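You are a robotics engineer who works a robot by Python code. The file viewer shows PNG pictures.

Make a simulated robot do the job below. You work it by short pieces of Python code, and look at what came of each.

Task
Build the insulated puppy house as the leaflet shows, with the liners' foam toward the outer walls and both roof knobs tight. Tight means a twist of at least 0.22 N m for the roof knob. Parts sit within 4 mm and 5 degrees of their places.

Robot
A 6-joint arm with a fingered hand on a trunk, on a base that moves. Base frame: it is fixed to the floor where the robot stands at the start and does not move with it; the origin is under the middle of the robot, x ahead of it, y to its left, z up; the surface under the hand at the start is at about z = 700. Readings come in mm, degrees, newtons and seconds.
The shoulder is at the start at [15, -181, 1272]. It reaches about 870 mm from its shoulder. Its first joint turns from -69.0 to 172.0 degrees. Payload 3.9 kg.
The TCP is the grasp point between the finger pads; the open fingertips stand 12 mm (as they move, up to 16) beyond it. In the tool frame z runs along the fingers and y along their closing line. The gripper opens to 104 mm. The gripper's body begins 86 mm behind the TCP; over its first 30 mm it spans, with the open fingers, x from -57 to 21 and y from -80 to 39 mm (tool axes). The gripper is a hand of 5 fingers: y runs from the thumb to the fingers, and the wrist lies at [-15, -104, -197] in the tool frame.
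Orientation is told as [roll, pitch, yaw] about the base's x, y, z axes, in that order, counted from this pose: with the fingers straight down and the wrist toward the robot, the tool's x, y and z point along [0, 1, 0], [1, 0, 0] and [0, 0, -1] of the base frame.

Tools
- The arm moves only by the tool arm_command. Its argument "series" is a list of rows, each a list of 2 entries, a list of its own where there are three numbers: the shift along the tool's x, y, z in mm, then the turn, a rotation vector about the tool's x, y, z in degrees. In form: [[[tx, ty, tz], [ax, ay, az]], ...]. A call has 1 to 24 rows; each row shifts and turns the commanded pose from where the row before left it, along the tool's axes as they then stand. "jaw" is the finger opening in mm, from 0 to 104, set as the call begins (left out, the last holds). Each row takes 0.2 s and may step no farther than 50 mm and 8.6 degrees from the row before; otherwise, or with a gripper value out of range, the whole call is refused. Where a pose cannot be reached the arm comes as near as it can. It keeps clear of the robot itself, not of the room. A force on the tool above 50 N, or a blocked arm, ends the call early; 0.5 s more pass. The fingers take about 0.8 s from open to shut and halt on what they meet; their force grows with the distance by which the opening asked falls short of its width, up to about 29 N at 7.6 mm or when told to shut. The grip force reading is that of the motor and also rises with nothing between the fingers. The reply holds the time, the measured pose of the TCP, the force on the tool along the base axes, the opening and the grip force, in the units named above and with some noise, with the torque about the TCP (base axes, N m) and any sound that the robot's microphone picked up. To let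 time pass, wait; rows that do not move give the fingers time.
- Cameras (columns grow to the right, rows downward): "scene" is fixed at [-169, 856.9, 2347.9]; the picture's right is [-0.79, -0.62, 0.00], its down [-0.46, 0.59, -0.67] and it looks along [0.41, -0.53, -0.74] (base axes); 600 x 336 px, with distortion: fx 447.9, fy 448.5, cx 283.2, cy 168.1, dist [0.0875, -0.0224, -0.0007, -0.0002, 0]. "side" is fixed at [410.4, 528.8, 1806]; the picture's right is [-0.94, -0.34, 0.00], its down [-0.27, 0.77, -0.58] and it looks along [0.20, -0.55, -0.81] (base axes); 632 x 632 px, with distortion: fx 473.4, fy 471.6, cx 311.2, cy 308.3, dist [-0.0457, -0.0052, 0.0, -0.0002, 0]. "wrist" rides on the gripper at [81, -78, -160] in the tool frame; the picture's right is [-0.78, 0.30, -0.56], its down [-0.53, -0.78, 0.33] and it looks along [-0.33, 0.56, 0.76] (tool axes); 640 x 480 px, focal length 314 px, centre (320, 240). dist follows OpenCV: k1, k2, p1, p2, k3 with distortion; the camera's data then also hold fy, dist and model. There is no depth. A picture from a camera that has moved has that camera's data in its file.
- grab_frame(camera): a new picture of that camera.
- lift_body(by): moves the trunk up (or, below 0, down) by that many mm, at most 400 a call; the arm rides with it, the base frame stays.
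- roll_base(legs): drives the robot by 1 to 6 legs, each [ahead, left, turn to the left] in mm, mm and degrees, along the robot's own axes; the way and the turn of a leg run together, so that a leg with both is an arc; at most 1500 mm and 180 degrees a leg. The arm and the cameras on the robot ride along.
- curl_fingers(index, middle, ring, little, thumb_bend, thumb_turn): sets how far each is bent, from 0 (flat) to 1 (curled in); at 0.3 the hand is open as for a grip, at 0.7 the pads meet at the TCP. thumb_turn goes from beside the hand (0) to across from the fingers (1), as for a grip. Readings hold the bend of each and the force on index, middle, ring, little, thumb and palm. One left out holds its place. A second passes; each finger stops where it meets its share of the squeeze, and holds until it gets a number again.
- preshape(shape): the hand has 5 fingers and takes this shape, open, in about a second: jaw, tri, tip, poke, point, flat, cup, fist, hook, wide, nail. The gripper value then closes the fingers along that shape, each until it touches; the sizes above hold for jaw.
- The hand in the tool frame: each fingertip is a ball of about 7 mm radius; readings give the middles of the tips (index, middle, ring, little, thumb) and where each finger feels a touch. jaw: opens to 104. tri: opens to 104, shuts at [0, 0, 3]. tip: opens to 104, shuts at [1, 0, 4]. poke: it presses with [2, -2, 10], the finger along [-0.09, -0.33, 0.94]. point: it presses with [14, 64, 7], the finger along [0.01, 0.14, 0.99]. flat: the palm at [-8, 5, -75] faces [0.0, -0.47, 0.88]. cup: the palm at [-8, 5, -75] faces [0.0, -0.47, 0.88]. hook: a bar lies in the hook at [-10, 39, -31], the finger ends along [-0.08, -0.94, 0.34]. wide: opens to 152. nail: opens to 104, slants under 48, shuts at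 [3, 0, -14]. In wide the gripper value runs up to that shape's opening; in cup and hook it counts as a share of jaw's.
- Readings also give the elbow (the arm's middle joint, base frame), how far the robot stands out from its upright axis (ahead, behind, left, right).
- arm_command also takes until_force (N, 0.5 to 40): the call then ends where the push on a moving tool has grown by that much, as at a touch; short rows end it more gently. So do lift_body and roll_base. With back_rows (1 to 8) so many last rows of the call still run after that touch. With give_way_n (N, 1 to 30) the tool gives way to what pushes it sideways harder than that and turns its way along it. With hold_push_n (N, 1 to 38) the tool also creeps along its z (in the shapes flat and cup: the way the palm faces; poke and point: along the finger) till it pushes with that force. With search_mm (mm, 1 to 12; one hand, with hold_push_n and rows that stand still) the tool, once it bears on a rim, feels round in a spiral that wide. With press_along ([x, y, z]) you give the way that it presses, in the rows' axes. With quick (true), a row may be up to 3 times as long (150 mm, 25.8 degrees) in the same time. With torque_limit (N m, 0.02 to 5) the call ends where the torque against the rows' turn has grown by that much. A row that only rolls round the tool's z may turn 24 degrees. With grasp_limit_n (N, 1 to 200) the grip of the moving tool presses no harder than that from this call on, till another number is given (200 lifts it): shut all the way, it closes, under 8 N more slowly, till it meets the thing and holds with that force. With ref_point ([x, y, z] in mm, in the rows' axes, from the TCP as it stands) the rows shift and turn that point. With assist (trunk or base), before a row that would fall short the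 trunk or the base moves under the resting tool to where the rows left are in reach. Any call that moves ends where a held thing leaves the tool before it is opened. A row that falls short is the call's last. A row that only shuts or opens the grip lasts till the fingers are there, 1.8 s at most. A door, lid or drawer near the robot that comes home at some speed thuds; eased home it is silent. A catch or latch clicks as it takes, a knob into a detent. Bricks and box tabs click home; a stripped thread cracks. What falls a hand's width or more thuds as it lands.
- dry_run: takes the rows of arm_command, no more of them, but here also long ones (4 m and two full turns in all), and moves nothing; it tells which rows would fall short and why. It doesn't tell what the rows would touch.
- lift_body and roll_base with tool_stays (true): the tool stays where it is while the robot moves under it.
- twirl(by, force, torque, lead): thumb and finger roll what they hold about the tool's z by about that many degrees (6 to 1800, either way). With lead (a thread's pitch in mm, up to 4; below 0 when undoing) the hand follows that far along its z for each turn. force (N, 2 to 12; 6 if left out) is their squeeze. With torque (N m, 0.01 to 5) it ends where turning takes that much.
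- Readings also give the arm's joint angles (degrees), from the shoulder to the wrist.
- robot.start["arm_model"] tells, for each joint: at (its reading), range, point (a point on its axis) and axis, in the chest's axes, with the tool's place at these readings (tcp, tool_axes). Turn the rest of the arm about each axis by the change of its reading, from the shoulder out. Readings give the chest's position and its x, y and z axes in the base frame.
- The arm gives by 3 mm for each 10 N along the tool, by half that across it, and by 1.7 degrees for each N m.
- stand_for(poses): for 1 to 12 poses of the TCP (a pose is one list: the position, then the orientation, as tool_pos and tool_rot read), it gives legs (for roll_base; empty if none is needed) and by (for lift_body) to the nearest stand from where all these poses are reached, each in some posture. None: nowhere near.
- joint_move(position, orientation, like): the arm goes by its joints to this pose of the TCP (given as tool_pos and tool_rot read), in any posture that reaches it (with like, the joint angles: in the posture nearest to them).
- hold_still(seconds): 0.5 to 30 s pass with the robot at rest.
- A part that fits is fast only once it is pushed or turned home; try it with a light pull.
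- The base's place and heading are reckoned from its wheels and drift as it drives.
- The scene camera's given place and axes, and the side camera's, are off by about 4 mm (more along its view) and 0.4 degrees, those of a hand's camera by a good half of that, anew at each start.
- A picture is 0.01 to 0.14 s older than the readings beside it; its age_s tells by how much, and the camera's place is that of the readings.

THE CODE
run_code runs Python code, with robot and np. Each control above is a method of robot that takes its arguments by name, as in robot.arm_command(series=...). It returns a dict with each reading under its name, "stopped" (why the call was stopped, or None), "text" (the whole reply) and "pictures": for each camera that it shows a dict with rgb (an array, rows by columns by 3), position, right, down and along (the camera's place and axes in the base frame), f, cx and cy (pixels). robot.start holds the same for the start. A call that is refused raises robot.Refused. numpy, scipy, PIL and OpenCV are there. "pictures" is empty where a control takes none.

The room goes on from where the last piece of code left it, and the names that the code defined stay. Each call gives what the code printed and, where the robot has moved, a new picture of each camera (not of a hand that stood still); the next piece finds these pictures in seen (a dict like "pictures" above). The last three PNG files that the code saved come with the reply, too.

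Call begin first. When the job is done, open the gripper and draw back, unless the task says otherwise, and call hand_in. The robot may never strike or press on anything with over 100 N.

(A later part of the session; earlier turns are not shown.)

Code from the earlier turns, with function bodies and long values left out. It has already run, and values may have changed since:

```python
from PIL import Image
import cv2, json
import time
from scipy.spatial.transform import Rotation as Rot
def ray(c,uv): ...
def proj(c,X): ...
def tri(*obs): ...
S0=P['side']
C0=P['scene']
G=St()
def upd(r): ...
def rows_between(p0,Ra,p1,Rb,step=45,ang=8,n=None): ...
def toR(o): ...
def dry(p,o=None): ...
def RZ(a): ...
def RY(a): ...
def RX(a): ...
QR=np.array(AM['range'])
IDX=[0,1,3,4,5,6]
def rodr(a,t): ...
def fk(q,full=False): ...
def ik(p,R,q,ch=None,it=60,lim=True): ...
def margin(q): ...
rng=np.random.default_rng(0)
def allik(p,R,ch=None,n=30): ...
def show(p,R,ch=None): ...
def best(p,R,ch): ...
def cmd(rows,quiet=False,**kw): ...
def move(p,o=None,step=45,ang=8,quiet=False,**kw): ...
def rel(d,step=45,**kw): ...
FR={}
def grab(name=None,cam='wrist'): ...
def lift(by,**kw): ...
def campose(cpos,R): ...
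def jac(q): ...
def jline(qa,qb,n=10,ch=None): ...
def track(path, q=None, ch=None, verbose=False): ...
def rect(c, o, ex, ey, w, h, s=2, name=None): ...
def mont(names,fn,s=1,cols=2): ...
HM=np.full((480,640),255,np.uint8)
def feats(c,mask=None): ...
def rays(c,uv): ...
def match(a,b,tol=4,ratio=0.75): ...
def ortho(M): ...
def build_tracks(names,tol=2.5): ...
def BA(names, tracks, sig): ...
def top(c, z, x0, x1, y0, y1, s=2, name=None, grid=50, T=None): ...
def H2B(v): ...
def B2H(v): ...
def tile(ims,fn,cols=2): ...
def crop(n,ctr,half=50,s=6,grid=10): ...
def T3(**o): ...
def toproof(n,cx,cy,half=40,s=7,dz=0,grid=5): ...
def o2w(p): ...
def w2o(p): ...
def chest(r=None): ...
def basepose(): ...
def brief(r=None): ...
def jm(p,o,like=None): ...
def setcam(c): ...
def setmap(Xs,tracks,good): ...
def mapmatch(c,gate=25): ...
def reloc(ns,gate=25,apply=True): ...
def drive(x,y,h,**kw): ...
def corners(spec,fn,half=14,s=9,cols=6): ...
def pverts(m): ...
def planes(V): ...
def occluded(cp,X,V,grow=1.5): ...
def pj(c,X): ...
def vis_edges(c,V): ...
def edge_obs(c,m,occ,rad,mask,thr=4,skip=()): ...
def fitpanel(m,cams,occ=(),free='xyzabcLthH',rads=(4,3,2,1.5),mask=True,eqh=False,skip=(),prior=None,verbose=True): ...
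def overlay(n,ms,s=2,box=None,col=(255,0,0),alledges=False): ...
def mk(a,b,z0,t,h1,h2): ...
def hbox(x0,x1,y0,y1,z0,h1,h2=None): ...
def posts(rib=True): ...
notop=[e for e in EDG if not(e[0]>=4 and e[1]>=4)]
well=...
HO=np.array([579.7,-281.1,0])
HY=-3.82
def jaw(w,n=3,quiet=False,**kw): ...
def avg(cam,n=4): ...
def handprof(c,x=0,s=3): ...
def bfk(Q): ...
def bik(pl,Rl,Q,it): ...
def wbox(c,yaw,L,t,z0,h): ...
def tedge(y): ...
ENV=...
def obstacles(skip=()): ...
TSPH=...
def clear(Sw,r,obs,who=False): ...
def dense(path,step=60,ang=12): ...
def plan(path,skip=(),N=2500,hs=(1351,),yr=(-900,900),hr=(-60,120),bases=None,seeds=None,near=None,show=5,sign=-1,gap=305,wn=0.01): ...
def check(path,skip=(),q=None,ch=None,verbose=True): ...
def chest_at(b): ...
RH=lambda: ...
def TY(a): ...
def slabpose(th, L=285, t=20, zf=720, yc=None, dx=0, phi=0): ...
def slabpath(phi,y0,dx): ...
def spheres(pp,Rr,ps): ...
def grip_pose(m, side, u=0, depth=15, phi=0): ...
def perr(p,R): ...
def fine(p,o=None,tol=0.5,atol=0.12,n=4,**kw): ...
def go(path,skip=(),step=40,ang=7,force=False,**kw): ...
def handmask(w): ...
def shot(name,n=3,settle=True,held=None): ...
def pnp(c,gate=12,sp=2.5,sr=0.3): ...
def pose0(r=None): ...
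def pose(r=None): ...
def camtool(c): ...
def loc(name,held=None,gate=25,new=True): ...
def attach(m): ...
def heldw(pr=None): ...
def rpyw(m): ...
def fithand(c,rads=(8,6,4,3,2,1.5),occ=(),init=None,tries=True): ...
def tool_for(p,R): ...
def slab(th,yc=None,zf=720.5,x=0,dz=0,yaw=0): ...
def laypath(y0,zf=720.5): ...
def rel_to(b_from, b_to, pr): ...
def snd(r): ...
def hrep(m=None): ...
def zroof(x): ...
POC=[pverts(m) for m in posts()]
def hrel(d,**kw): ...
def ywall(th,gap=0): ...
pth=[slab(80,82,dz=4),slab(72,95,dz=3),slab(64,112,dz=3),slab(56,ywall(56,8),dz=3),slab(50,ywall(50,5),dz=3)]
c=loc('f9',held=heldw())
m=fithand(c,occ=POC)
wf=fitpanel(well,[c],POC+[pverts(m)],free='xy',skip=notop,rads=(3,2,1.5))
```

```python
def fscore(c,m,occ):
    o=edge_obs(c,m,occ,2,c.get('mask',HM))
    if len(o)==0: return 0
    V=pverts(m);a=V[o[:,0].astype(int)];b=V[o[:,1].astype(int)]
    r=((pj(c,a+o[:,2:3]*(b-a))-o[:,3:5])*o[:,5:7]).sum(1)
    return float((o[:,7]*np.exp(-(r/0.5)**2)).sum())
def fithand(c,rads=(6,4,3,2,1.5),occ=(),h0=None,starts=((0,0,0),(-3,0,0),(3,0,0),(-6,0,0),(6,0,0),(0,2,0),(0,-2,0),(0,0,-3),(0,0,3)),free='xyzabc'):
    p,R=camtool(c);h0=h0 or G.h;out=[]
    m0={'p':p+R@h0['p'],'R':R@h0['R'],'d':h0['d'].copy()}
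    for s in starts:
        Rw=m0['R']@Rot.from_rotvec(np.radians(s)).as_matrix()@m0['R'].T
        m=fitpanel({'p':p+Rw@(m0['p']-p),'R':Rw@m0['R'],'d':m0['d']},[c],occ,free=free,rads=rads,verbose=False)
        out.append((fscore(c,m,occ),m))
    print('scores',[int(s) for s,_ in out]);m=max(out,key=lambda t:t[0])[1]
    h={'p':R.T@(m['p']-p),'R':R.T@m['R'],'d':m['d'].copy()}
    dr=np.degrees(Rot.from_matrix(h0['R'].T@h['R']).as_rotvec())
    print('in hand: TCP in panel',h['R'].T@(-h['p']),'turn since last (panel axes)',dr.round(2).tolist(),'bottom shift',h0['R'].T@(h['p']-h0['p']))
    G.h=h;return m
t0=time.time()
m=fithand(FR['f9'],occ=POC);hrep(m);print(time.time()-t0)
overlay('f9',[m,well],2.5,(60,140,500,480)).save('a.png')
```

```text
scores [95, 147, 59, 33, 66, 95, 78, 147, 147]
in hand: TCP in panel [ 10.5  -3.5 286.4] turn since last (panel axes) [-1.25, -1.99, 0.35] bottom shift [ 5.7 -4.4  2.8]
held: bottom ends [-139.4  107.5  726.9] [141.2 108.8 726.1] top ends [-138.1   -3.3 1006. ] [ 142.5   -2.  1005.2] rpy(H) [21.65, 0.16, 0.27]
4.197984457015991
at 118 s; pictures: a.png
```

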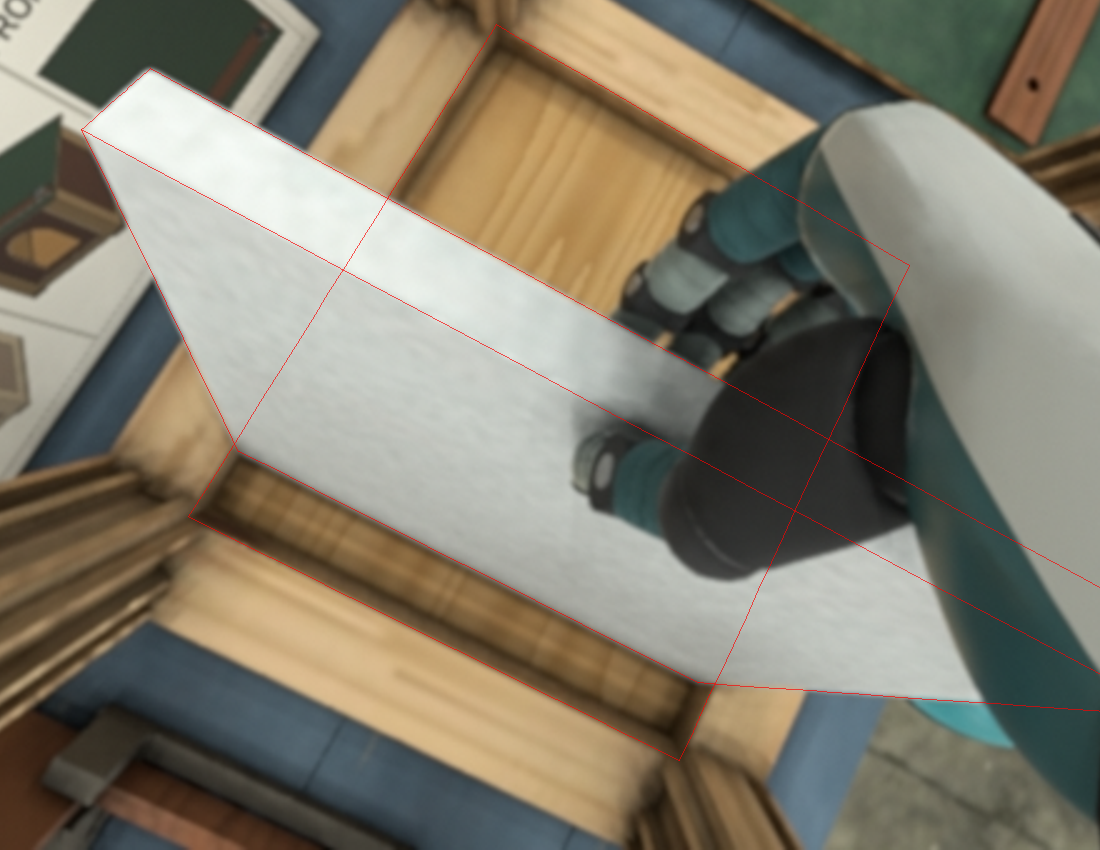

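```python
def look(name,occ=None,pic=True,extra=(),**kw):
    c=loc(name,held=heldw());m=fithand(c,occ=POC if occ is None else occ,**kw);hrep(m)
    if pic: overlay(name,[m]+list(extra),1.6).save('a.png')
    return m
pth=[slab(64,112,dz=7),slab(56,ywall(56,8),dz=7),slab(48,ywall(48,6),dz=7)]
go(pth,skip=('sill',),step=8,ang=1.5,until_force=5)
m=look('f10',extra=[well])
```

```text
[ 589.7 -289.5  987.8] q [  29.   29.    0.   79.    8. -106.  138.] ok True marg 9 det 1.09 clr 49 ('post0', 3)
    [ 588.4 -309.1  968.6] q [ 19.  37.   0.  86.  23. -98. 145.] ok True marg 12 det 0.94 clr 40 ('post0', 5)
    [ 586.5 -337.4  944.7] q [  7.  46.   0.  90.  38. -84. 151.] ok True marg 21 det 0.77 clr 38 ('post0', 5)
t 123.5 pos [ 587.4 -335.4  944.3] H [ 11.3 -53.6 944.3] rot [ 18.1  43.5 -88.8] F [1.0, 0.6, -0.1] M [-0.06, -0.01, -0.01] open 10.8 gf 18.0 ff [10.0, 5.9, 1.1, 0.5, 17.3, 0.0] J [  9  45   0  88  37 -84 150] | stop: None
reloc n 27 inl 20 med 0.67 shift at cam [0.6 0.4] yaw 0.08
D [2.59, -19.1, -2.29] base [-118.1 -352.5   50.7]
pnp n 26 med 0.54 dp [-0.7 -0.2 -1.1] dr [0.03, -0.13, 0.01]
tool corr [-1.3 -3.2 -0.5] [-0.23, -0.15, -0.13]
scores [139, 74, 81, 74, 36, 139, 140, 139, 22]
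in hand: TCP in panel [ 10.4  -3.3 286.4] turn since last (panel axes) [-0.2, 0.09, -0.92] bottom shift [-0.3 -1.1  0. ]
held: bottom ends [-142.1  142.2  733.7] [138.5 138.1 729.3] top ends [-141.5  -57.7  957.8] [139.1 -61.8 953.4] rpy(H) [41.72, 0.89, -0.84]
at 124 s; pictures: scene, wrist, side, a.png
```

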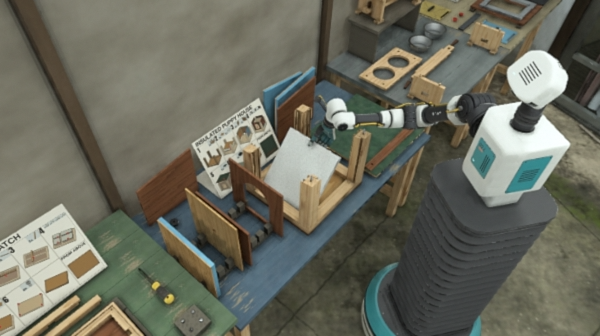

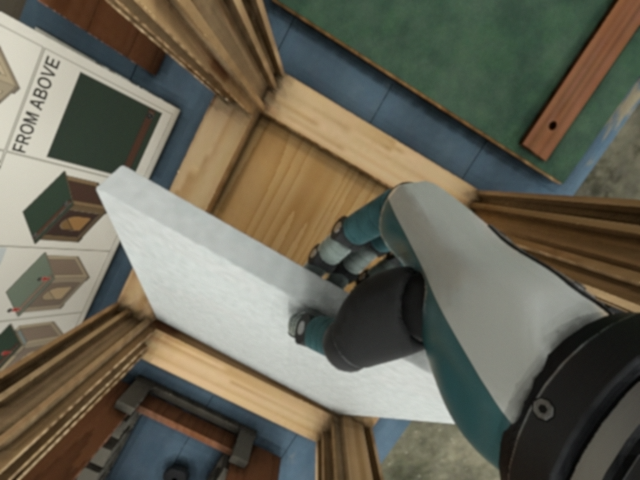

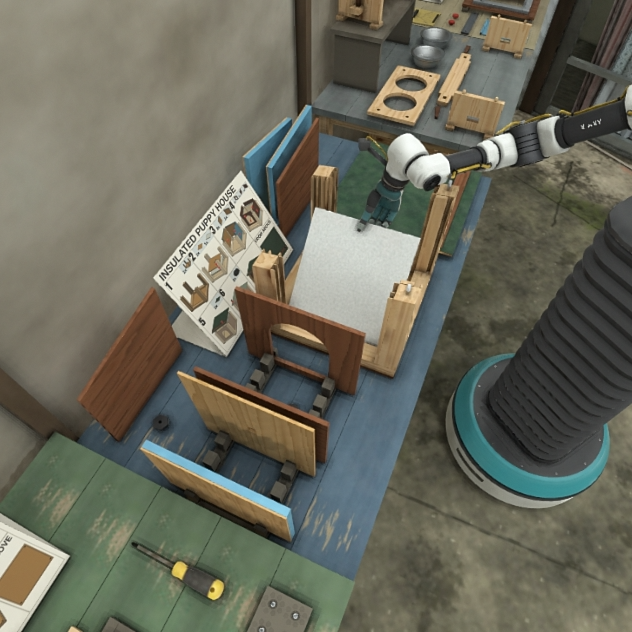

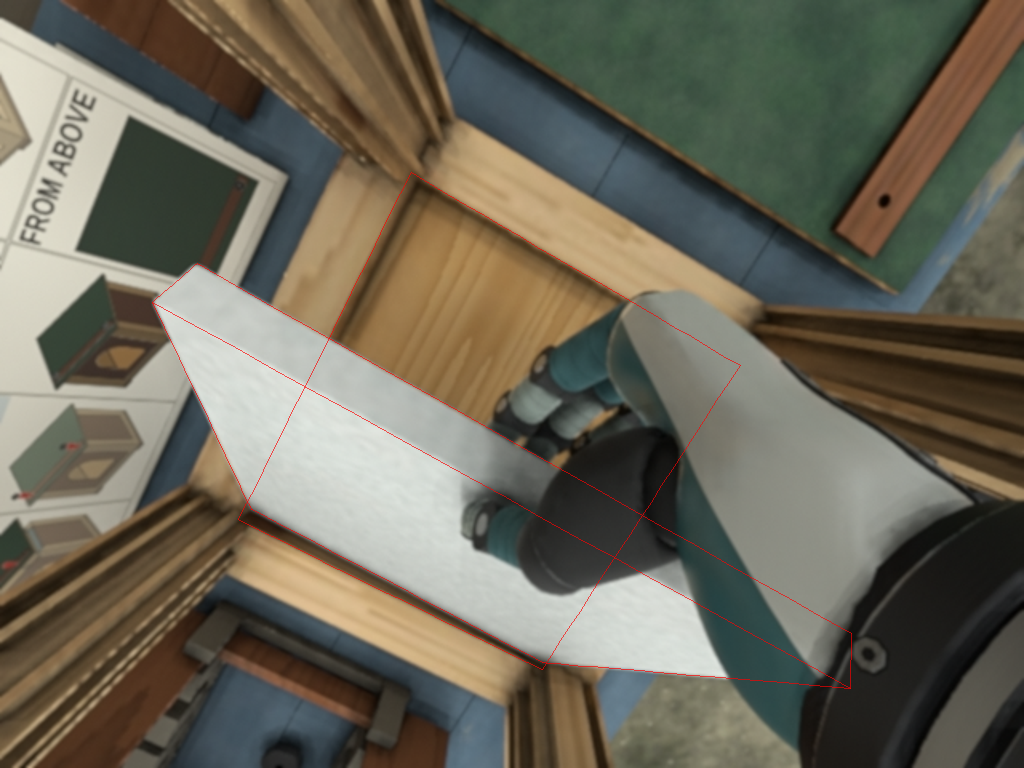

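```python
pth=[slab(42,ywall(42,4),dz=5,x=1),slab(36,ywall(36,3),dz=4,x=1),slab(30,ywall(30,3),dz=4,x=1),slab(25,ywall(25,3),dz=3,x=1)]
go(pth,skip=('sill',),step=8,ang=1.5,until_force=5)
m=look('f11',extra=[well])
```

```text
[ 586.2 -355.4  922.1] q [ -2.  52.   0.  90.  46. -69. 152.] ok True marg 20 det 0.67 clr 28 ('post0', 8)
    [ 585.1 -372.2  898.3] q [ -8.  54.   0.  87.  53. -57. 150.] ok True marg 22 det 0.60 clr 13 ('post0', 8)
    [ 584.  -387.3  873.5] q [-11.  54.   0.  82.  61. -47. 143.] ok True marg 29 det 0.56 clr 21 ('post0', 8)
    [ 583.3 -397.8  850.6] q [-10.  52.   0.  76.  70. -41. 133.] ok True marg 39 det 0.55 clr 36 ('post0', 10)
   >> the forearm leant on something, up to 48 N
   >> hardest press of base, trunk or arm so far: 48 N
   >> stops so far: 1
   >> stopped in row 4: the arm was blocked (forearm on something outside); the commanded pose is now the measured one
t 131.2 pos [ 585.7 -399.8  854.4] H [  13.9 -118.1  854.4] rot [ 25.5  66.3 -82.5] F [0.5, -0.7, -0.3] M [-0.06, 0.04, 0.05] open 10.3 gf 18.6 ff [9.7, 6.3, 1.1, 0.3, 16.8, 0.0] J [ -8  52   0  74  71 -43 132] | stop: stopped in row 4: the arm was blocked (forearm on something outside); the commanded pose is now the measured one
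Traceback (most recent call last):
  File "code53", line 3, in <module>
    go(pth,skip=('sill',),step=8,ang=1.5,until_force=5)
    ~~^^^^^^^^^^^^^^^^^^^^^^^^^^^^^^^^^^^^^^^^^^^^^^^^^
  File "code35", line 21, in go
    if r['stopped']: brief();raise RuntimeError('stopped: '+str(r['stopped']))
                             ^^^^^^^^^^^^^^^^^^^^^^^^^^^^^^^^^^^^^^^^^^^^^^^^^
RuntimeError: stopped: stopped in row 4: the arm was blocked (forearm on something outside); the commanded pose is now the measured one
at 131 s; hardest press of base, trunk or arm so far: 48 N; pictures: scene, wrist, side
```

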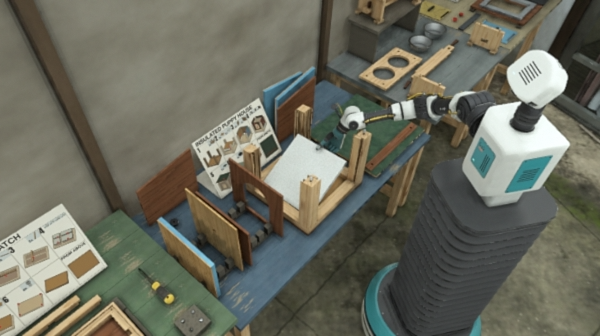

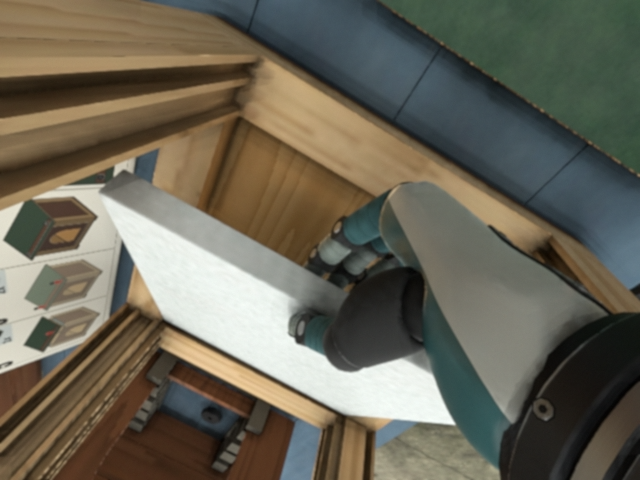

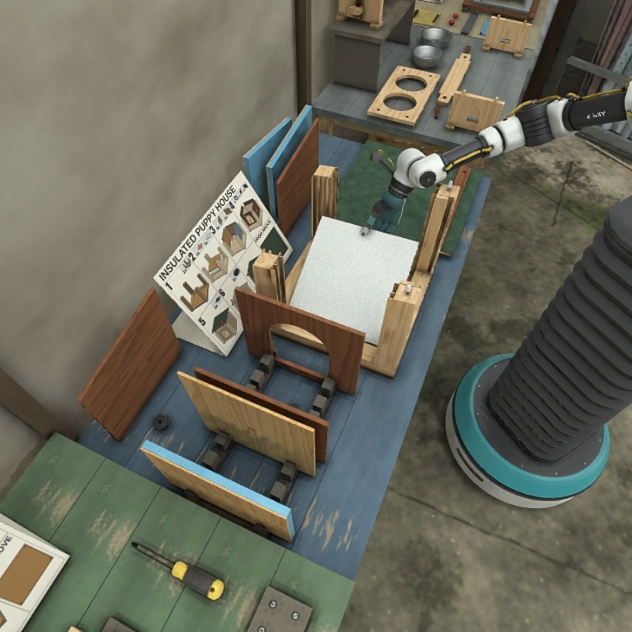

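```python
cs=avg('side');cc=avg('scene')
q=np.array(G.r['joint angles']);ch=chest();pp,Rr,ps,ax=fk(q,True)
print('elbow H',B2H(ch[0]+ch[1]@ps[2]),'j5',B2H(ch[0]+ch[1]@ps[3]),'wrist H',B2H(ch[0]+ch[1]@ps[4]),'j6 axis H',RZ(-HY)@ch[1]@ax[4]*10,'reported elbow',B2H(o2w(G.r['elbow'])))
a=Image.fromarray(cs['rgb']).crop((290,90,560,300)).resize((1350,1050),Image.BICUBIC);a.save('a.png')
Image.fromarray(cc['rgb']).crop((280,80,460,210)).resize((1260,910),Image.BICUBIC).save('b.png')
def shiftpx(A,B,box):
    x0,y0,x1,y1=box
    a=cv2.cvtColor(A[y0:y1,x0:x1],cv2.COLOR_RGB2GRAY).astype(np.float32);b=cv2.cvtColor(B[y0:y1,x0:x1],cv2.COLOR_RGB2GRAY).astype(np.float32)
    w=np.eye(2,3,dtype=np.float32)
    try: cc_,w=cv2.findTransformECC(a,b,w,cv2.MOTION_TRANSLATION,(3,100,1e-5),None,1)
    except Exception as e: return None
    return w[:,2].round(2).tolist(),round(cc_,3)
for n,b in [('FL post',(388,275,425,305)),('FR post',(432,180,458,205)),('BR post',(310,163,340,190)),('BL post',(250,248,280,275)),('leaflet',(170,230,220,290)),('FL foot',(372,350,402,380))]:
    print(n,shiftpx(S0['rgb'],cs['rgb'],b))
```

```text
elbow H [-317.2 -369.5 1142. ] j5 [-236.  -329.6 1096.2] wrist H [ -53.9 -246.7 1017.1] j6 axis H [ 5.7 -7.7 -2.7] reported elbow [-327.8 -365.6 1149.7]
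FL post ([0.27000001072883606, 0.38999998569488525], 0.684)
FR post ([0.5199999809265137, 0.6200000047683716], 0.903)
BR post ([0.699999988079071, -0.05000000074505806], 0.965)
BL post ([0.23999999463558197, -0.23000000417232513], 0.983)
leaflet ([0.009999999776482582, -0.019999999552965164], 1.0)
FL foot ([0.20999999344348907, 0.5], 0.729)
at 131 s; hardest press of base, trunk or arm so far: 48 N; pictures: a.png, b.png
```

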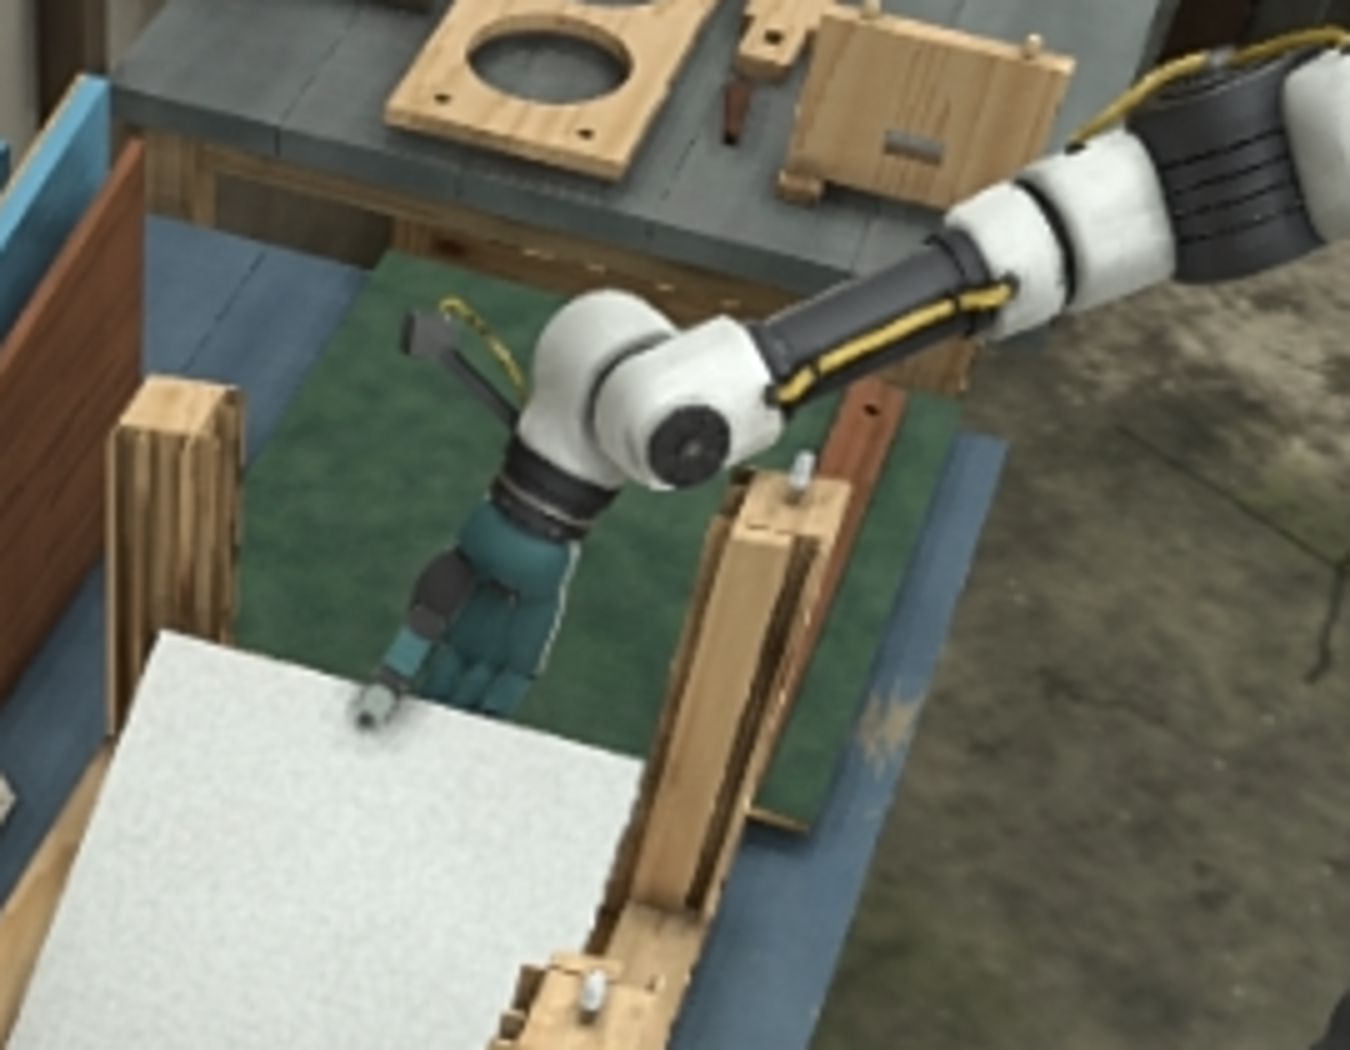

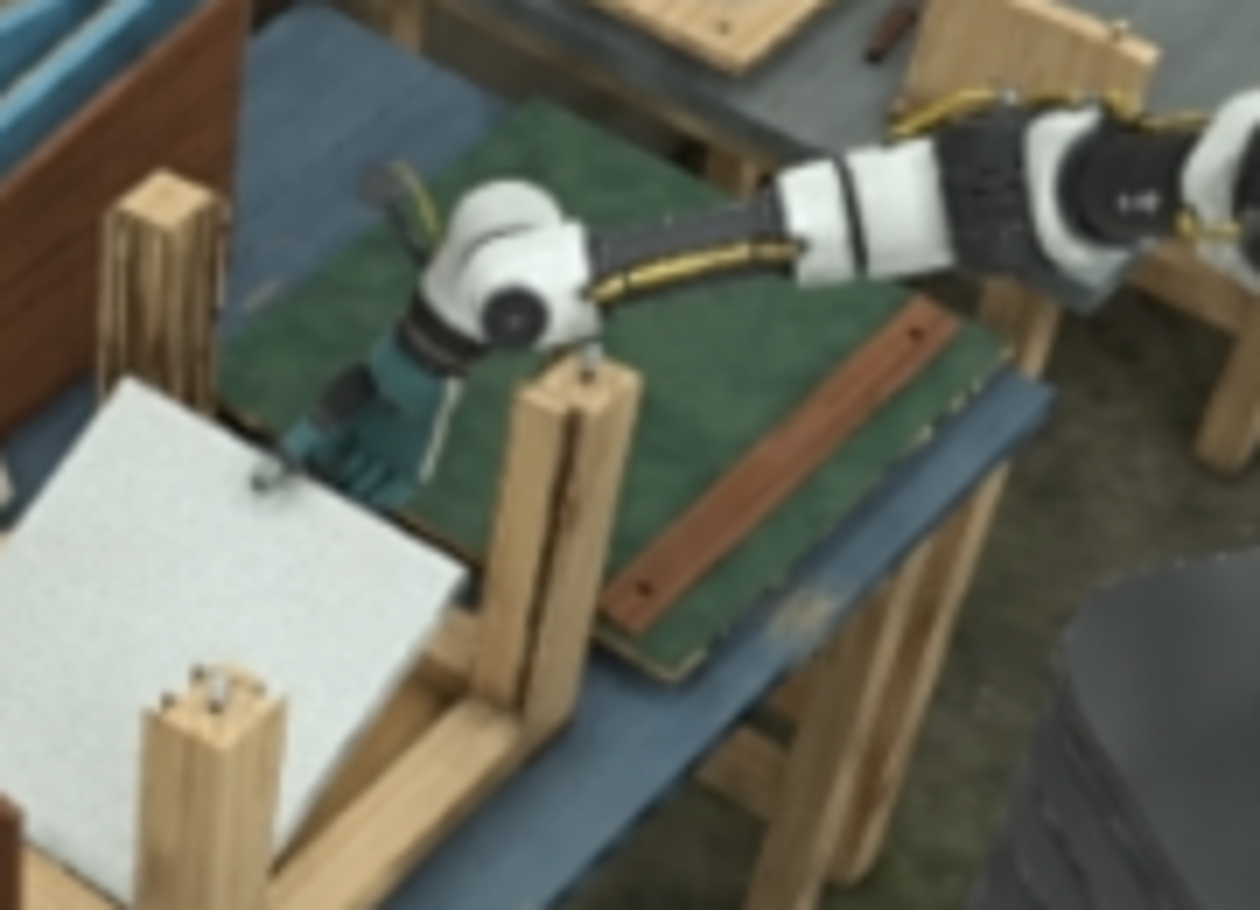

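```python
W=ch[0]+ch[1]@ps[4];A6=ch[1]@ax[4];A5=ch[1]@ax[3];B6=np.cross(A6,A5)
def relw(X): return np.array([(X-W)@A6,(X-W)@A5,(X-W)@B6])
for n,a,b in [('cap',(690,445),(515,317)),('stud top',(805,455),(590,350)),('forearm start',(765,365),(590,262)),('forearm end',(975,280),(790,222)),('elbow',(1215,175),(985,180))]:
    X,r=tri((S0,(a[0]/5+290-.5,a[1]/5+90-.5)),(C0,(b[0]/7+280-.5,b[1]/7+80-.5)));print(n,B2H(X),r,relw(X))
for X in ([-132.5,-199,1022],[-144,-199,1024],[-132.5,-153,1022],[-166,-176,1055]): print(X,relw(H2B(X)))
# distance of the post corner from the ray to the cap
p_,v_=ray(S0,(690/5+290-.5,445/5+90-.5))
for s in (-50,-60,-70,-80,-90):
    X=W+s*A6;print(s,proj(S0,X)[0],proj(C0,X)[0])
print('seen',(690/5+290-.5,445/5+90-.5),(515/7+280-.5,317/7+80-.5), 'tcp',proj(S0,pose()[0]),proj(C0,pose()[0]))
```

```text
cap [-118.4 -134.4 1080. ] [0.5 0.5] [-140.9    6.3   29.1]
stud top [-171.9 -132.4 1090.9] [2.5 2.5] [-176.1  -33.8   17.2]
forearm start [-138.4 -176.2 1105.2] [1.1 1.1] [-126.9  -42.    44.7]
forearm end [-216.4 -262.6 1122. ] [3.1 3.1] [-109.4 -157.5   30.1]
elbow [-305.2 -306.  1177. ] [2.1 2.1] [-141.7 -264.8   45.2]
[-132.5, -199, 1022] [-83.3 -27.2 -28.4]
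[-144, -199, 1024] [-90.4 -35.9 -31.2]
[-132.5, -153, 1022] [-118.8    2.   -29.3]
[-166, -176, 1055] [-129.2  -46.4  -12.3]
-50 [417.7 173.3] [355.1 120.7]
-60 [419.2 174.8] [355.2 121.7]
-70 [420.8 176.4] [355.3 122.8]
-80 [422.4 177.9] [355.4 123.8]
-90 [424.  179.5] [355.5 124.9]
seen (427.5, 178.5) (353.07142857142856, 124.78571428571428) tcp [[364.  234.3]] [[322.1 149.6]]
at 131 s; hardest press of base, trunk or arm so far: 48 N; pictures: none, as the robot has not moved
```

```python
def spheres(pp,Rr,ps,ax):
    S=[];r=[]
    for a,b,fs,rad in ((1,2,(.4,.7),62),(1,2,(1,),72),(2,4,(.2,),55),(2,4,(.35,),45)):
        for f in fs: S.append(ps[:,a]*(1-f)+ps[:,b]*f);r.append(rad)
    W=ps[:,4];A6=ax[:,4];A5=ax[:,3]
    a=W-170*A5-15*A6;b=W-45*A5-60*A6
    for f in (0,.33,.66,1): S.append(a*(1-f)+b*f);r.append(38)
    for s in (-70,-40): S.append(W+s*A6);r.append(47)
    for v,rad in TSPH: S.append(pp+Rr@np.array(v,float));r.append(rad)
    return np.stack(S,1),np.array(r)
import inspect
def bik(pl,Rl,Q,it):
    Q=Q.copy()
    for k in range(it+1):
        pp,Rr,ps,ax=bfk(Q)
        e=np.c_[(pl-pp)/300,Rot.from_matrix(Rl@Rr.transpose(0,2,1)).as_rotvec()]
        J=np.concatenate([np.cross(ax,pp[:,None]-ps)/300,ax],2).transpose(0,2,1)
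        if k==it:break
        dq=np.einsum('nji,nj->ni',J,np.linalg.solve(J@J.transpose(0,2,1)+1e-3*np.eye(6),e[...,None])[...,0])
        dq*=np.minimum(1,0.45/np.abs(dq).max(1).clip(1e-9))[:,None]
        Q[:,IDX]+=np.degrees(dq);Q=np.clip(Q,QR[:,0],QR[:,1])
    G.ax=ax
    return Q,np.linalg.norm(e,axis=1),np.linalg.det(J),pp,Rr,ps
_sph=spheres
def spheres(pp,Rr,ps): return _sph(pp,Rr,ps,G.ax)
TSPH[0]=([-15,-104,-197],48)
for i,m in enumerate(posts()): ENV['post%d'%i]=m
for sy in (-1,1): ENV['stud%d'%sy]=hbox(-174,-162,sy*176-6,sy*176+6,1000,1062)
p,R=pose();print('now');check([(p,R)],skip=('sill',))
def tw(pr,a): return pr[0],pr[1]@TY(a)
for a in (-10,-15,-20):
    print('twist',a)
    check([tw(slab(27,ywall(27,3),dz=3,x=1),-3),tw(slab(27,ywall(27,3),dz=3,x=1),a),tw(slab(20,ywall(20,3),dz=2,x=1),a),tw(slab(14,ywall(14,3),dz=2,x=1),a)],skip=('sill',))
```

```text
now
    [ 585.7 -399.8  854.4] q [-11.  53.   0.  77.  71. -41. 134.] ok True marg 38 det 0.54 clr -12 ('post0', 9)
twist -10
    [ 583.6 -393.8  859.5] q [ -9.  54.   0.  77.  70. -46. 132.] ok True marg 40 det 0.57 clr 1 ('post0', 9)
    [ 583.6 -393.8  859.5] q [ -3.  53.   0.  70.  76. -54. 120.] ok True marg 46 det 0.60 clr 18 ('post0', 9)
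    [ 582.8 -406.3  826.8] q [  3.  50.   0.  55.  89. -52. 101.] ok True marg 53 det 0.57 clr 30 ('post0', 8)
    [ 582.3 -413.7  798.3] q [ 23.  45.   0.  20.  96. -59.  72.] ok False marg 18 det 0.05 clr 41 ('post0', 4)
twist -15
    [ 583.6 -393.8  859.5] q [ -9.  54.   0.  77.  70. -46. 132.] ok True marg 40 det 0.57 clr 1 ('post0', 9)
    [ 583.6 -393.8  859.5] q [  3.  52.   0.  64.  78. -61. 112.] ok True marg 51 det 0.63 clr 25 ('post2', 15)
    [ 582.8 -406.3  826.8] q [ 10.  49.   0.  46.  88. -60.  92.] ok True marg 44 det 0.50 clr 31 ('post2', 15)
    [ 582.3 -413.7  798.3] q [ 17.  46.   0.  31.  96. -63.  76.] ok False marg 29 det 0.23 clr 44 ('post0', 7)
twist -20
    [ 583.6 -393.8  859.5] q [ -9.  54.   0.  77.  70. -46. 132.] ok True marg 40 det 0.57 clr 1 ('post0', 9)
    [ 583.6 -393.8  859.5] q [ 10.  51.   0.  57.  77. -68. 103.] ok True marg 47 det 0.62 clr 10 ('post2', 15)
    [ 582.8 -406.3  826.8] q [ 24.  47.   0.  28.  82. -67.  79.] ok True marg 26 det 0.15 clr 16 ('post2', 15)
    [ 582.3 -413.7  798.3] q [ 38.  43.   0.   2.  85. -72.  59.] ok False marg 0 det 0.58 clr 19 ('stud-1', 4)
at 131 s; hardest press of base, trunk or arm so far: 48 N; pictures: none, as the robot has not moved
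```

```python
a=slab(27,ywall(27,4),dz=4,x=1)
move(*tw(a,-3),step=4,ang=1,until_force=5)
move(*tw(a,-11),step=4,ang=1.5,until_force=5)
c=loc('f12',held=heldw())
# the slab has stayed; start the fit from its former place
p,R=camtool(c);m0={'p':H2B([1,ywall(27,4)+10*np.sin(np.radians(27)),724.5+10*np.cos(np.radians(27))]),'R':RZ(HY)@RX(63),'d':G.h['d']}
G.h={'p':R.T@(m0['p']-p),'R':R.T@m0['R'],'d':m0['d']}
c=loc('f12',held=heldw())
m=fithand(c,occ=POC);hrep(m)
overlay('f12',[m,well]+posts(False),1.6).save('a.png')
def rest(tws=0):
    e=slab(13,ywall(13,2),dz=1,x=1)
    return [tw(x,tws) for x in [slab(27,ywall(27,3),dz=3,x=1),slab(20,ywall(20,3),dz=2,x=1),e,(e[0]+RH()@[0,-50,5],e[1]),(e[0]+RH()@[0,-60,80],e[1])]]
bs=np.c_[rng.uniform(-160,10,6000),rng.uniform(-520,-300,6000),np.full(6000,basepose()[2]),np.full(6000,1351)]
res=plan(rest(),skip=('sill','table','roof'),bases=bs,show=4,seeds=[G.r['joint angles']],near=basepose())
```

```text
t 132.4 pos [ 583.9 -393.2  859.9] H [  11.7 -111.5  859.9] rot [ 22.3  64.2 -82.4] F [-0.5, -0.4, -0.1] M [-0.02, -0.04, -0.04] open 10.3 gf 18.3 ff [10.0, 5.8, 1.0, 0.4, 16.7, 0.0] J [ -6  52   0  74  70 -47 130] | stop: None
   >> the forearm leant on something, up to 7 N
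   >> hardest press of base, trunk or arm so far: 48 N
   >> stops so far: 1
t 134.7 pos [ 583.5 -395.5  860.6] H [  11.4 -113.8  860.6] rot [ 14.3  64.4 -82.6] F [0.5, 0.2, -0.1] M [-0.08, -0.07, -0.12] open 10.3 gf 18.5 ff [10.9, 4.6, 1.0, 0.2, 16.4, 0.0] J [  1  52   0  67  77 -56 116] | stop: None
   >> hardest press of base, trunk or arm so far: 48 N
   >> stops so far: 1
reloc: too few
tool corr [ 0.1 -1.9 -0.2] [-0.33, -0.04, -0.08]
reloc: too few
tool corr [-0.  -2.  -0.3] [-0.33, -0.05, -0.08]
scores [138, 138, 55, 76, 56, 139, 138, 71, 138]
in hand: TCP in panel [ 11.   -2.8 286.6] turn since last (panel axes) [-0.28, 0.97, 0.5] bottom shift [-3.3 -2.5 -0.7]
held: bottom ends [-142.6  140.2  730.8] [138.  145.6 730.9] top ends [-137.5 -126.6  868.5] [ 143.1 -121.2  868.5] rpy(H) [62.72, -0.01, 1.1]
 base [ -79. -374.   51. 1351.] marg 39 det 0.42 clr 26 q0 [-10.  54.   0.  80.  73. -50. 129.] q1 [-21.  65.   0.  67. 125. -42.  90.]
 base [ -83. -384.   51. 1351.] marg 40 det 0.43 clr 26 q0 [ -7.  52.   0.  79.  71. -52. 129.] q1 [-19.  64.   0.  67. 121. -42.  92.]
 base [ -88. -400.   51. 1351.] marg 40 det 0.42 clr 26 q0 [ -3.  49.   0.  77.  68. -55. 129.] q1 [-16.  62.   0.  68. 116. -43.  96.]
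 base [ -83. -386.   51. 1351.] marg 40 det 0.43 clr 26 q0 [ -7.  52.   0.  79.  71. -52. 129.] q1 [-19.  63.   0.  68. 121. -42.  93.]
at 136 s; hardest press of base, trunk or arm so far: 48 N; pictures: scene, wrist, side, a.png
```

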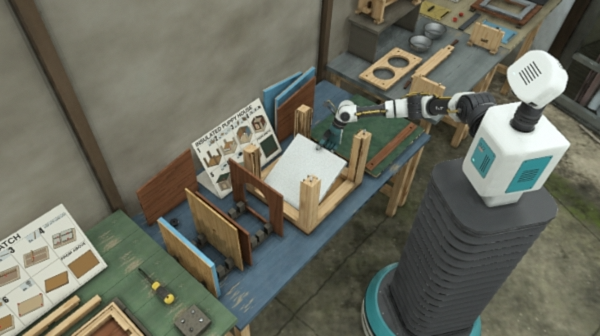

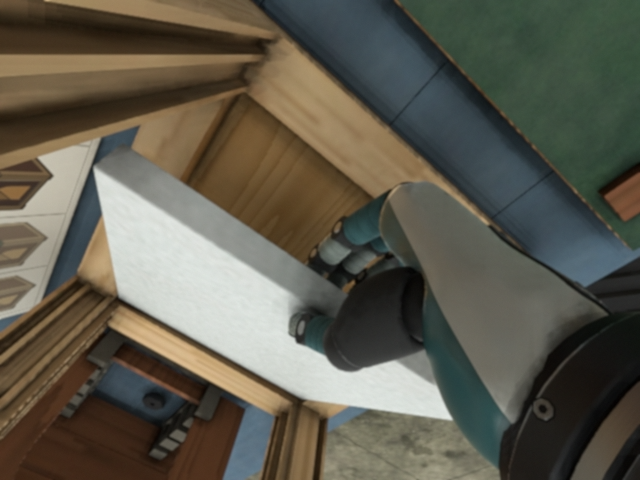

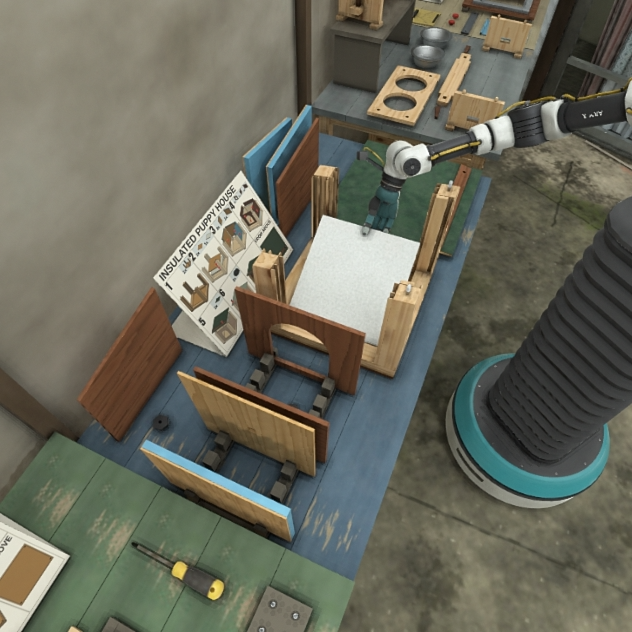

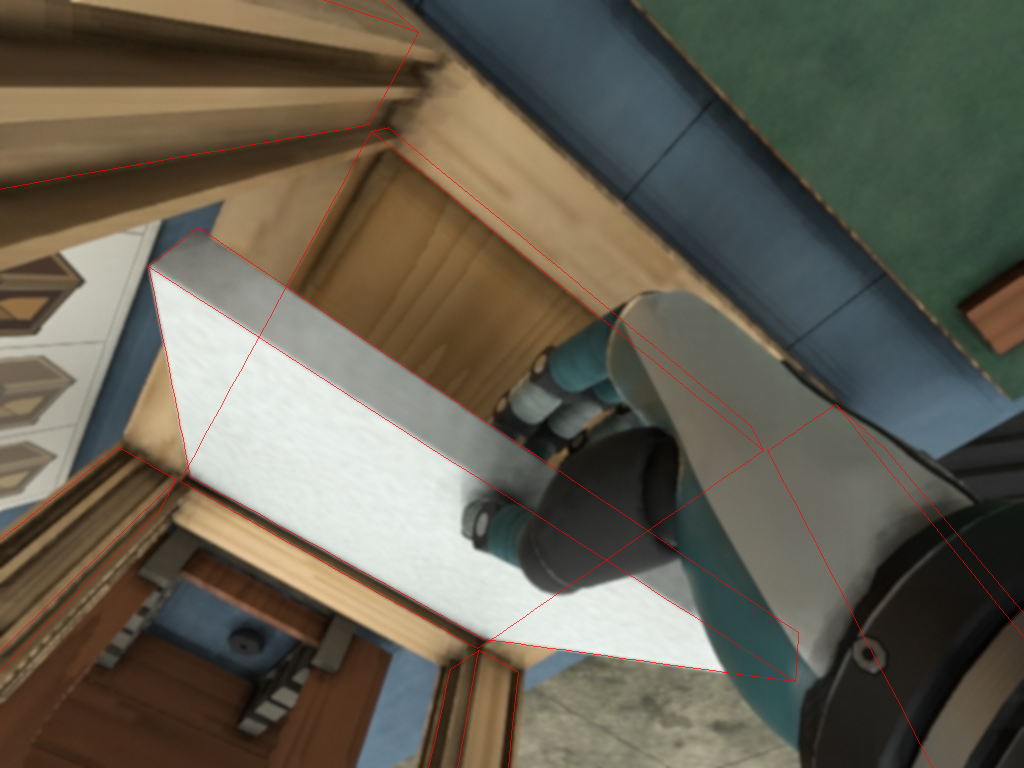

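```python
def fitwell(cams,occ,rads=(8,6,4,3,2,1.5),apply=False):
    global HO,HY,POC
    w=fitpanel(hbox(-141.45,141.45,-151.65,151.65,720.7,746.7),cams,[pverts(m) for m in posts()]+list(occ),free='xyc',skip=notop,rads=rads)
    y=rpyw(w)[2];print('frame shift (H)',B2H(w['p'])[:2],'yaw change %.2f'%(y-HY))
    if apply: setframe(w['p'],y)
    return w
def setframe(p,y):
    global HO,HY,POC
    HO=np.array([p[0],p[1],0.]);HY=y;POC=[pverts(m) for m in posts()]
    for i,m in enumerate(posts()): ENV['post%d'%i]=m
    for sy in (-1,1): ENV['stud%d'%sy]=hbox(-174,-162,sy*176-6,sy*176+6,1000,1062)
    ENV['sill']=hbox(-190,190,-200,200,700,746)
HO_0,HY_0=HO.copy(),HY
w=fitwell(['f12'],[pverts(heldw())])
overlay('f12',[w],1.6).save('a.png')
b=basepose()
drive(b[0]+34,b[1]-28,b[2],tool_stays=True)
```

```text
fit n 84 med 0.07 p [ 579.  -281.1  720.7] rpy [0.0, 0.0, -4.1] d [282.9 303.3  26.   26. ] sd {'x': 0.2, 'y': 0.1, 'c': 0.3}
frame shift (H) [-0.7 -0. ] yaw change -0.28
t 137.9 pos [ 586.6 -396.7  861.3] H [  14.6 -114.9  861.3] rot [ 14.1  64.3 -82.7] F [0.3, 0.5, 0.6] M [-0.08, -0.06, -0.08] open 10.5 gf 18.8 ff [10.4, 5.5, 0.8, 0.0, 16.4, 0.0] J [ -7  52   0  80  71 -53 128] | stop: None
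   >> hardest press of base, trunk or arm so far: 48 N
   >> stops so far: 1
base [ -88.8 -386.7   50.4]
at 138 s; hardest press of base, trunk or arm so far: 48 N; pictures: scene, wrist, side, a.png
```

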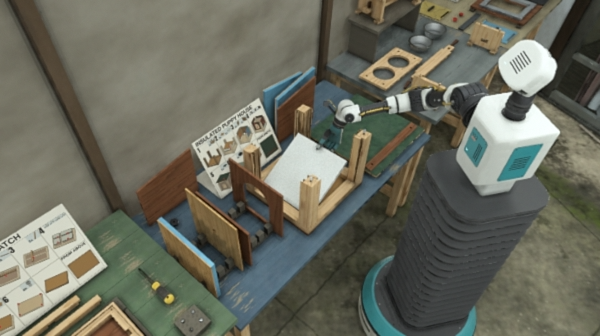

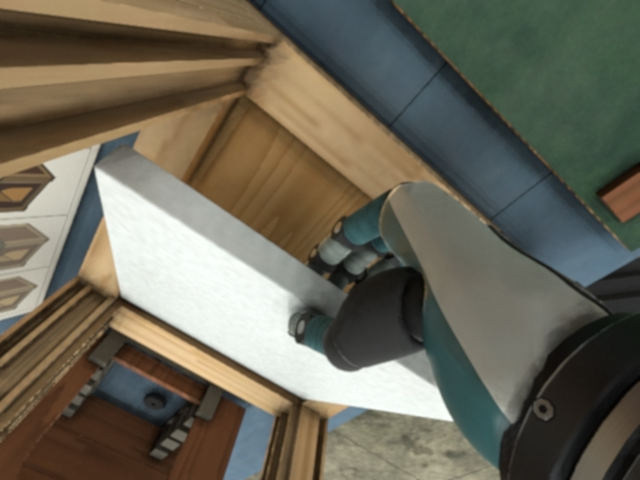

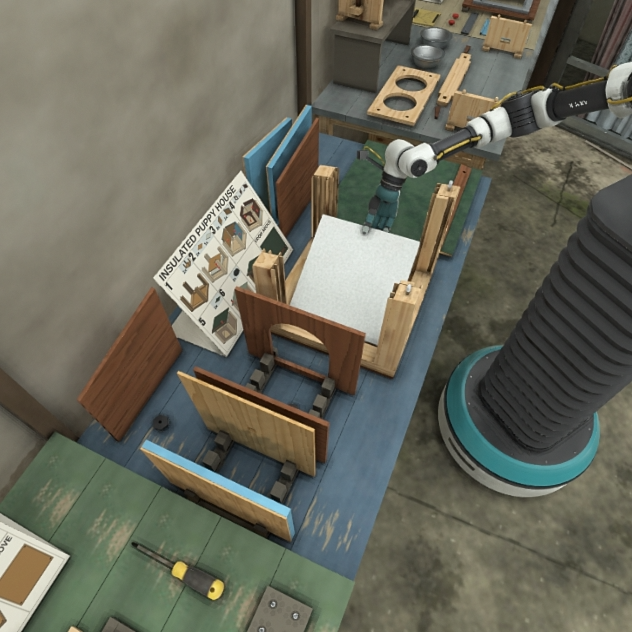

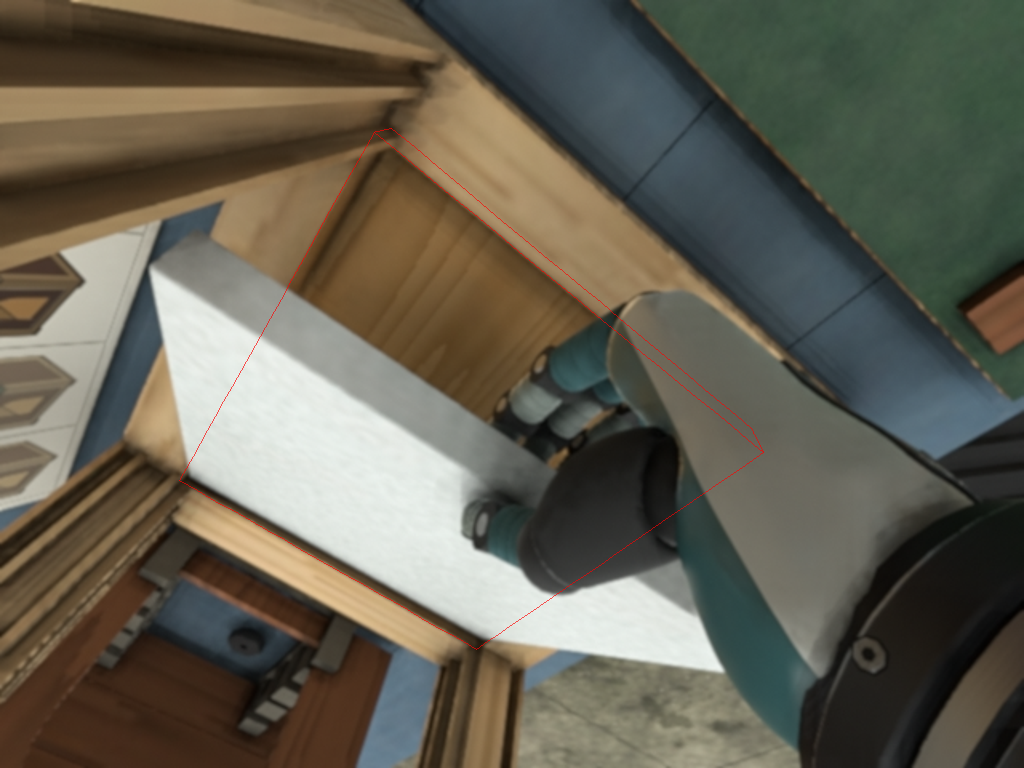

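```python
def snd(r):
    for l in r['text'].split('\n'):
        k=l.split(':')[0].strip()
        if k not in ('stops so far','touch','mean force','time_s','tool_pos','tool_rot','wrist_force','moment','opening','grasp_force','shape','bend','finger forces','fingertips','joint angles','elbow','trunk travel left (down, up)','robot x, y, heading','stands out','chest position','chest axes',"joints allow a turn about the tool's z of") and l.strip() and not l.strip().endswith('so far: 48 N'): print('   >>',l)
def flook(name,**kw):
    c=shot(name,held=heldw());p,R=camtool(c);p0,Ra=pose0();G.dp=p-p0;G.dR=R@Ra.T
    m=fithand(c,occ=POC,**kw);w=fitwell([c],[pverts(m)],rads=(5,4,3,2,1.5),apply=True);hrep(m)
    overlay(name,[m,w],1.6).save('a.png');return m
flook('f13')
go([slab(22,ywall(22,2),dz=2,x=0),slab(17,ywall(17,2),dz=1.5,x=0)],skip=('sill',),step=6,ang=1.2,until_force=4)
flook('f14')
```

```text
scores [139, 140, 69, 41, 67, 139, 139, 70, 101]
in hand: TCP in panel [ 11.2  -2.9 286.4] turn since last (panel axes) [-0.31, 0.26, -0.27] bottom shift [-1.5 -1.4  0.2]
fit n 86 med 0.05 p [ 578.2 -281.9  720.7] rpy [0.0, 0.0, -4.04] d [282.9 303.3  26.   26. ] sd {'x': 0.2, 'y': 0.1, 'c': 0.3}
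frame shift (H) [-1.4 -0.9] yaw change -0.22
held: bottom ends [-142.5  137.2  731.3] [138.  144.  729.5] top ends [-135.2 -129.2  869.8] [ 145.3 -122.4  868. ] rpy(H) [62.54, 0.36, 1.39]
    [ 580.9 -402.8  836.4] q [ -9.  50.   0.  76.  78. -46. 121.] ok True marg 51 det 0.62 clr 23 ('post0', 9)
    [ 580.4 -410.1  812.5] q [ -5.  48.   0.  66.  89. -45. 106.] ok True marg 61 det 0.61 clr 43 ('post0', 9)
t 142.3 pos [ 582.5 -410.   812.8] H [  13.3 -127.4  812.8] rot [ 22.8  74.5 -76.1] F [-0.1, -1.3, 0.6] M [-0.06, -0.01, -0.06] open 10.5 gf 18.1 ff [10.2, 6.0, 1.0, 0.0, 16.8, 0.0] J [ -3  47   0  63  89 -46 105] | stop: None
scores [133, 133, 54, 40, 80, 134, 134, 66, 64]
in hand: TCP in panel [ 10.9  -2.6 286.9] turn since last (panel axes) [-0.35, 1.02, 0.1] bottom shift [-4.8 -2.  -0.3]
fit n 73 med 0.18 p [ 579.2 -281.7  720.7] rpy [0.0, 0.0, -3.87] d [282.9 303.3  26.   26. ] sd {'x': 0.3, 'y': 0.2, 'c': 0.4}
frame shift (H) [1.  0.2] yaw change 0.17
held: bottom ends [-141.4  146.9  731.4] [139.2 150.2 730.9] top ends [-137.8 -140.   820.2] [ 142.8 -136.7  819.6] rpy(H) [72.82, 0.11, 0.68]
at 143 s; hardest press of base, trunk or arm so far: 48 N; pictures: scene, wrist, side, a.png
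```

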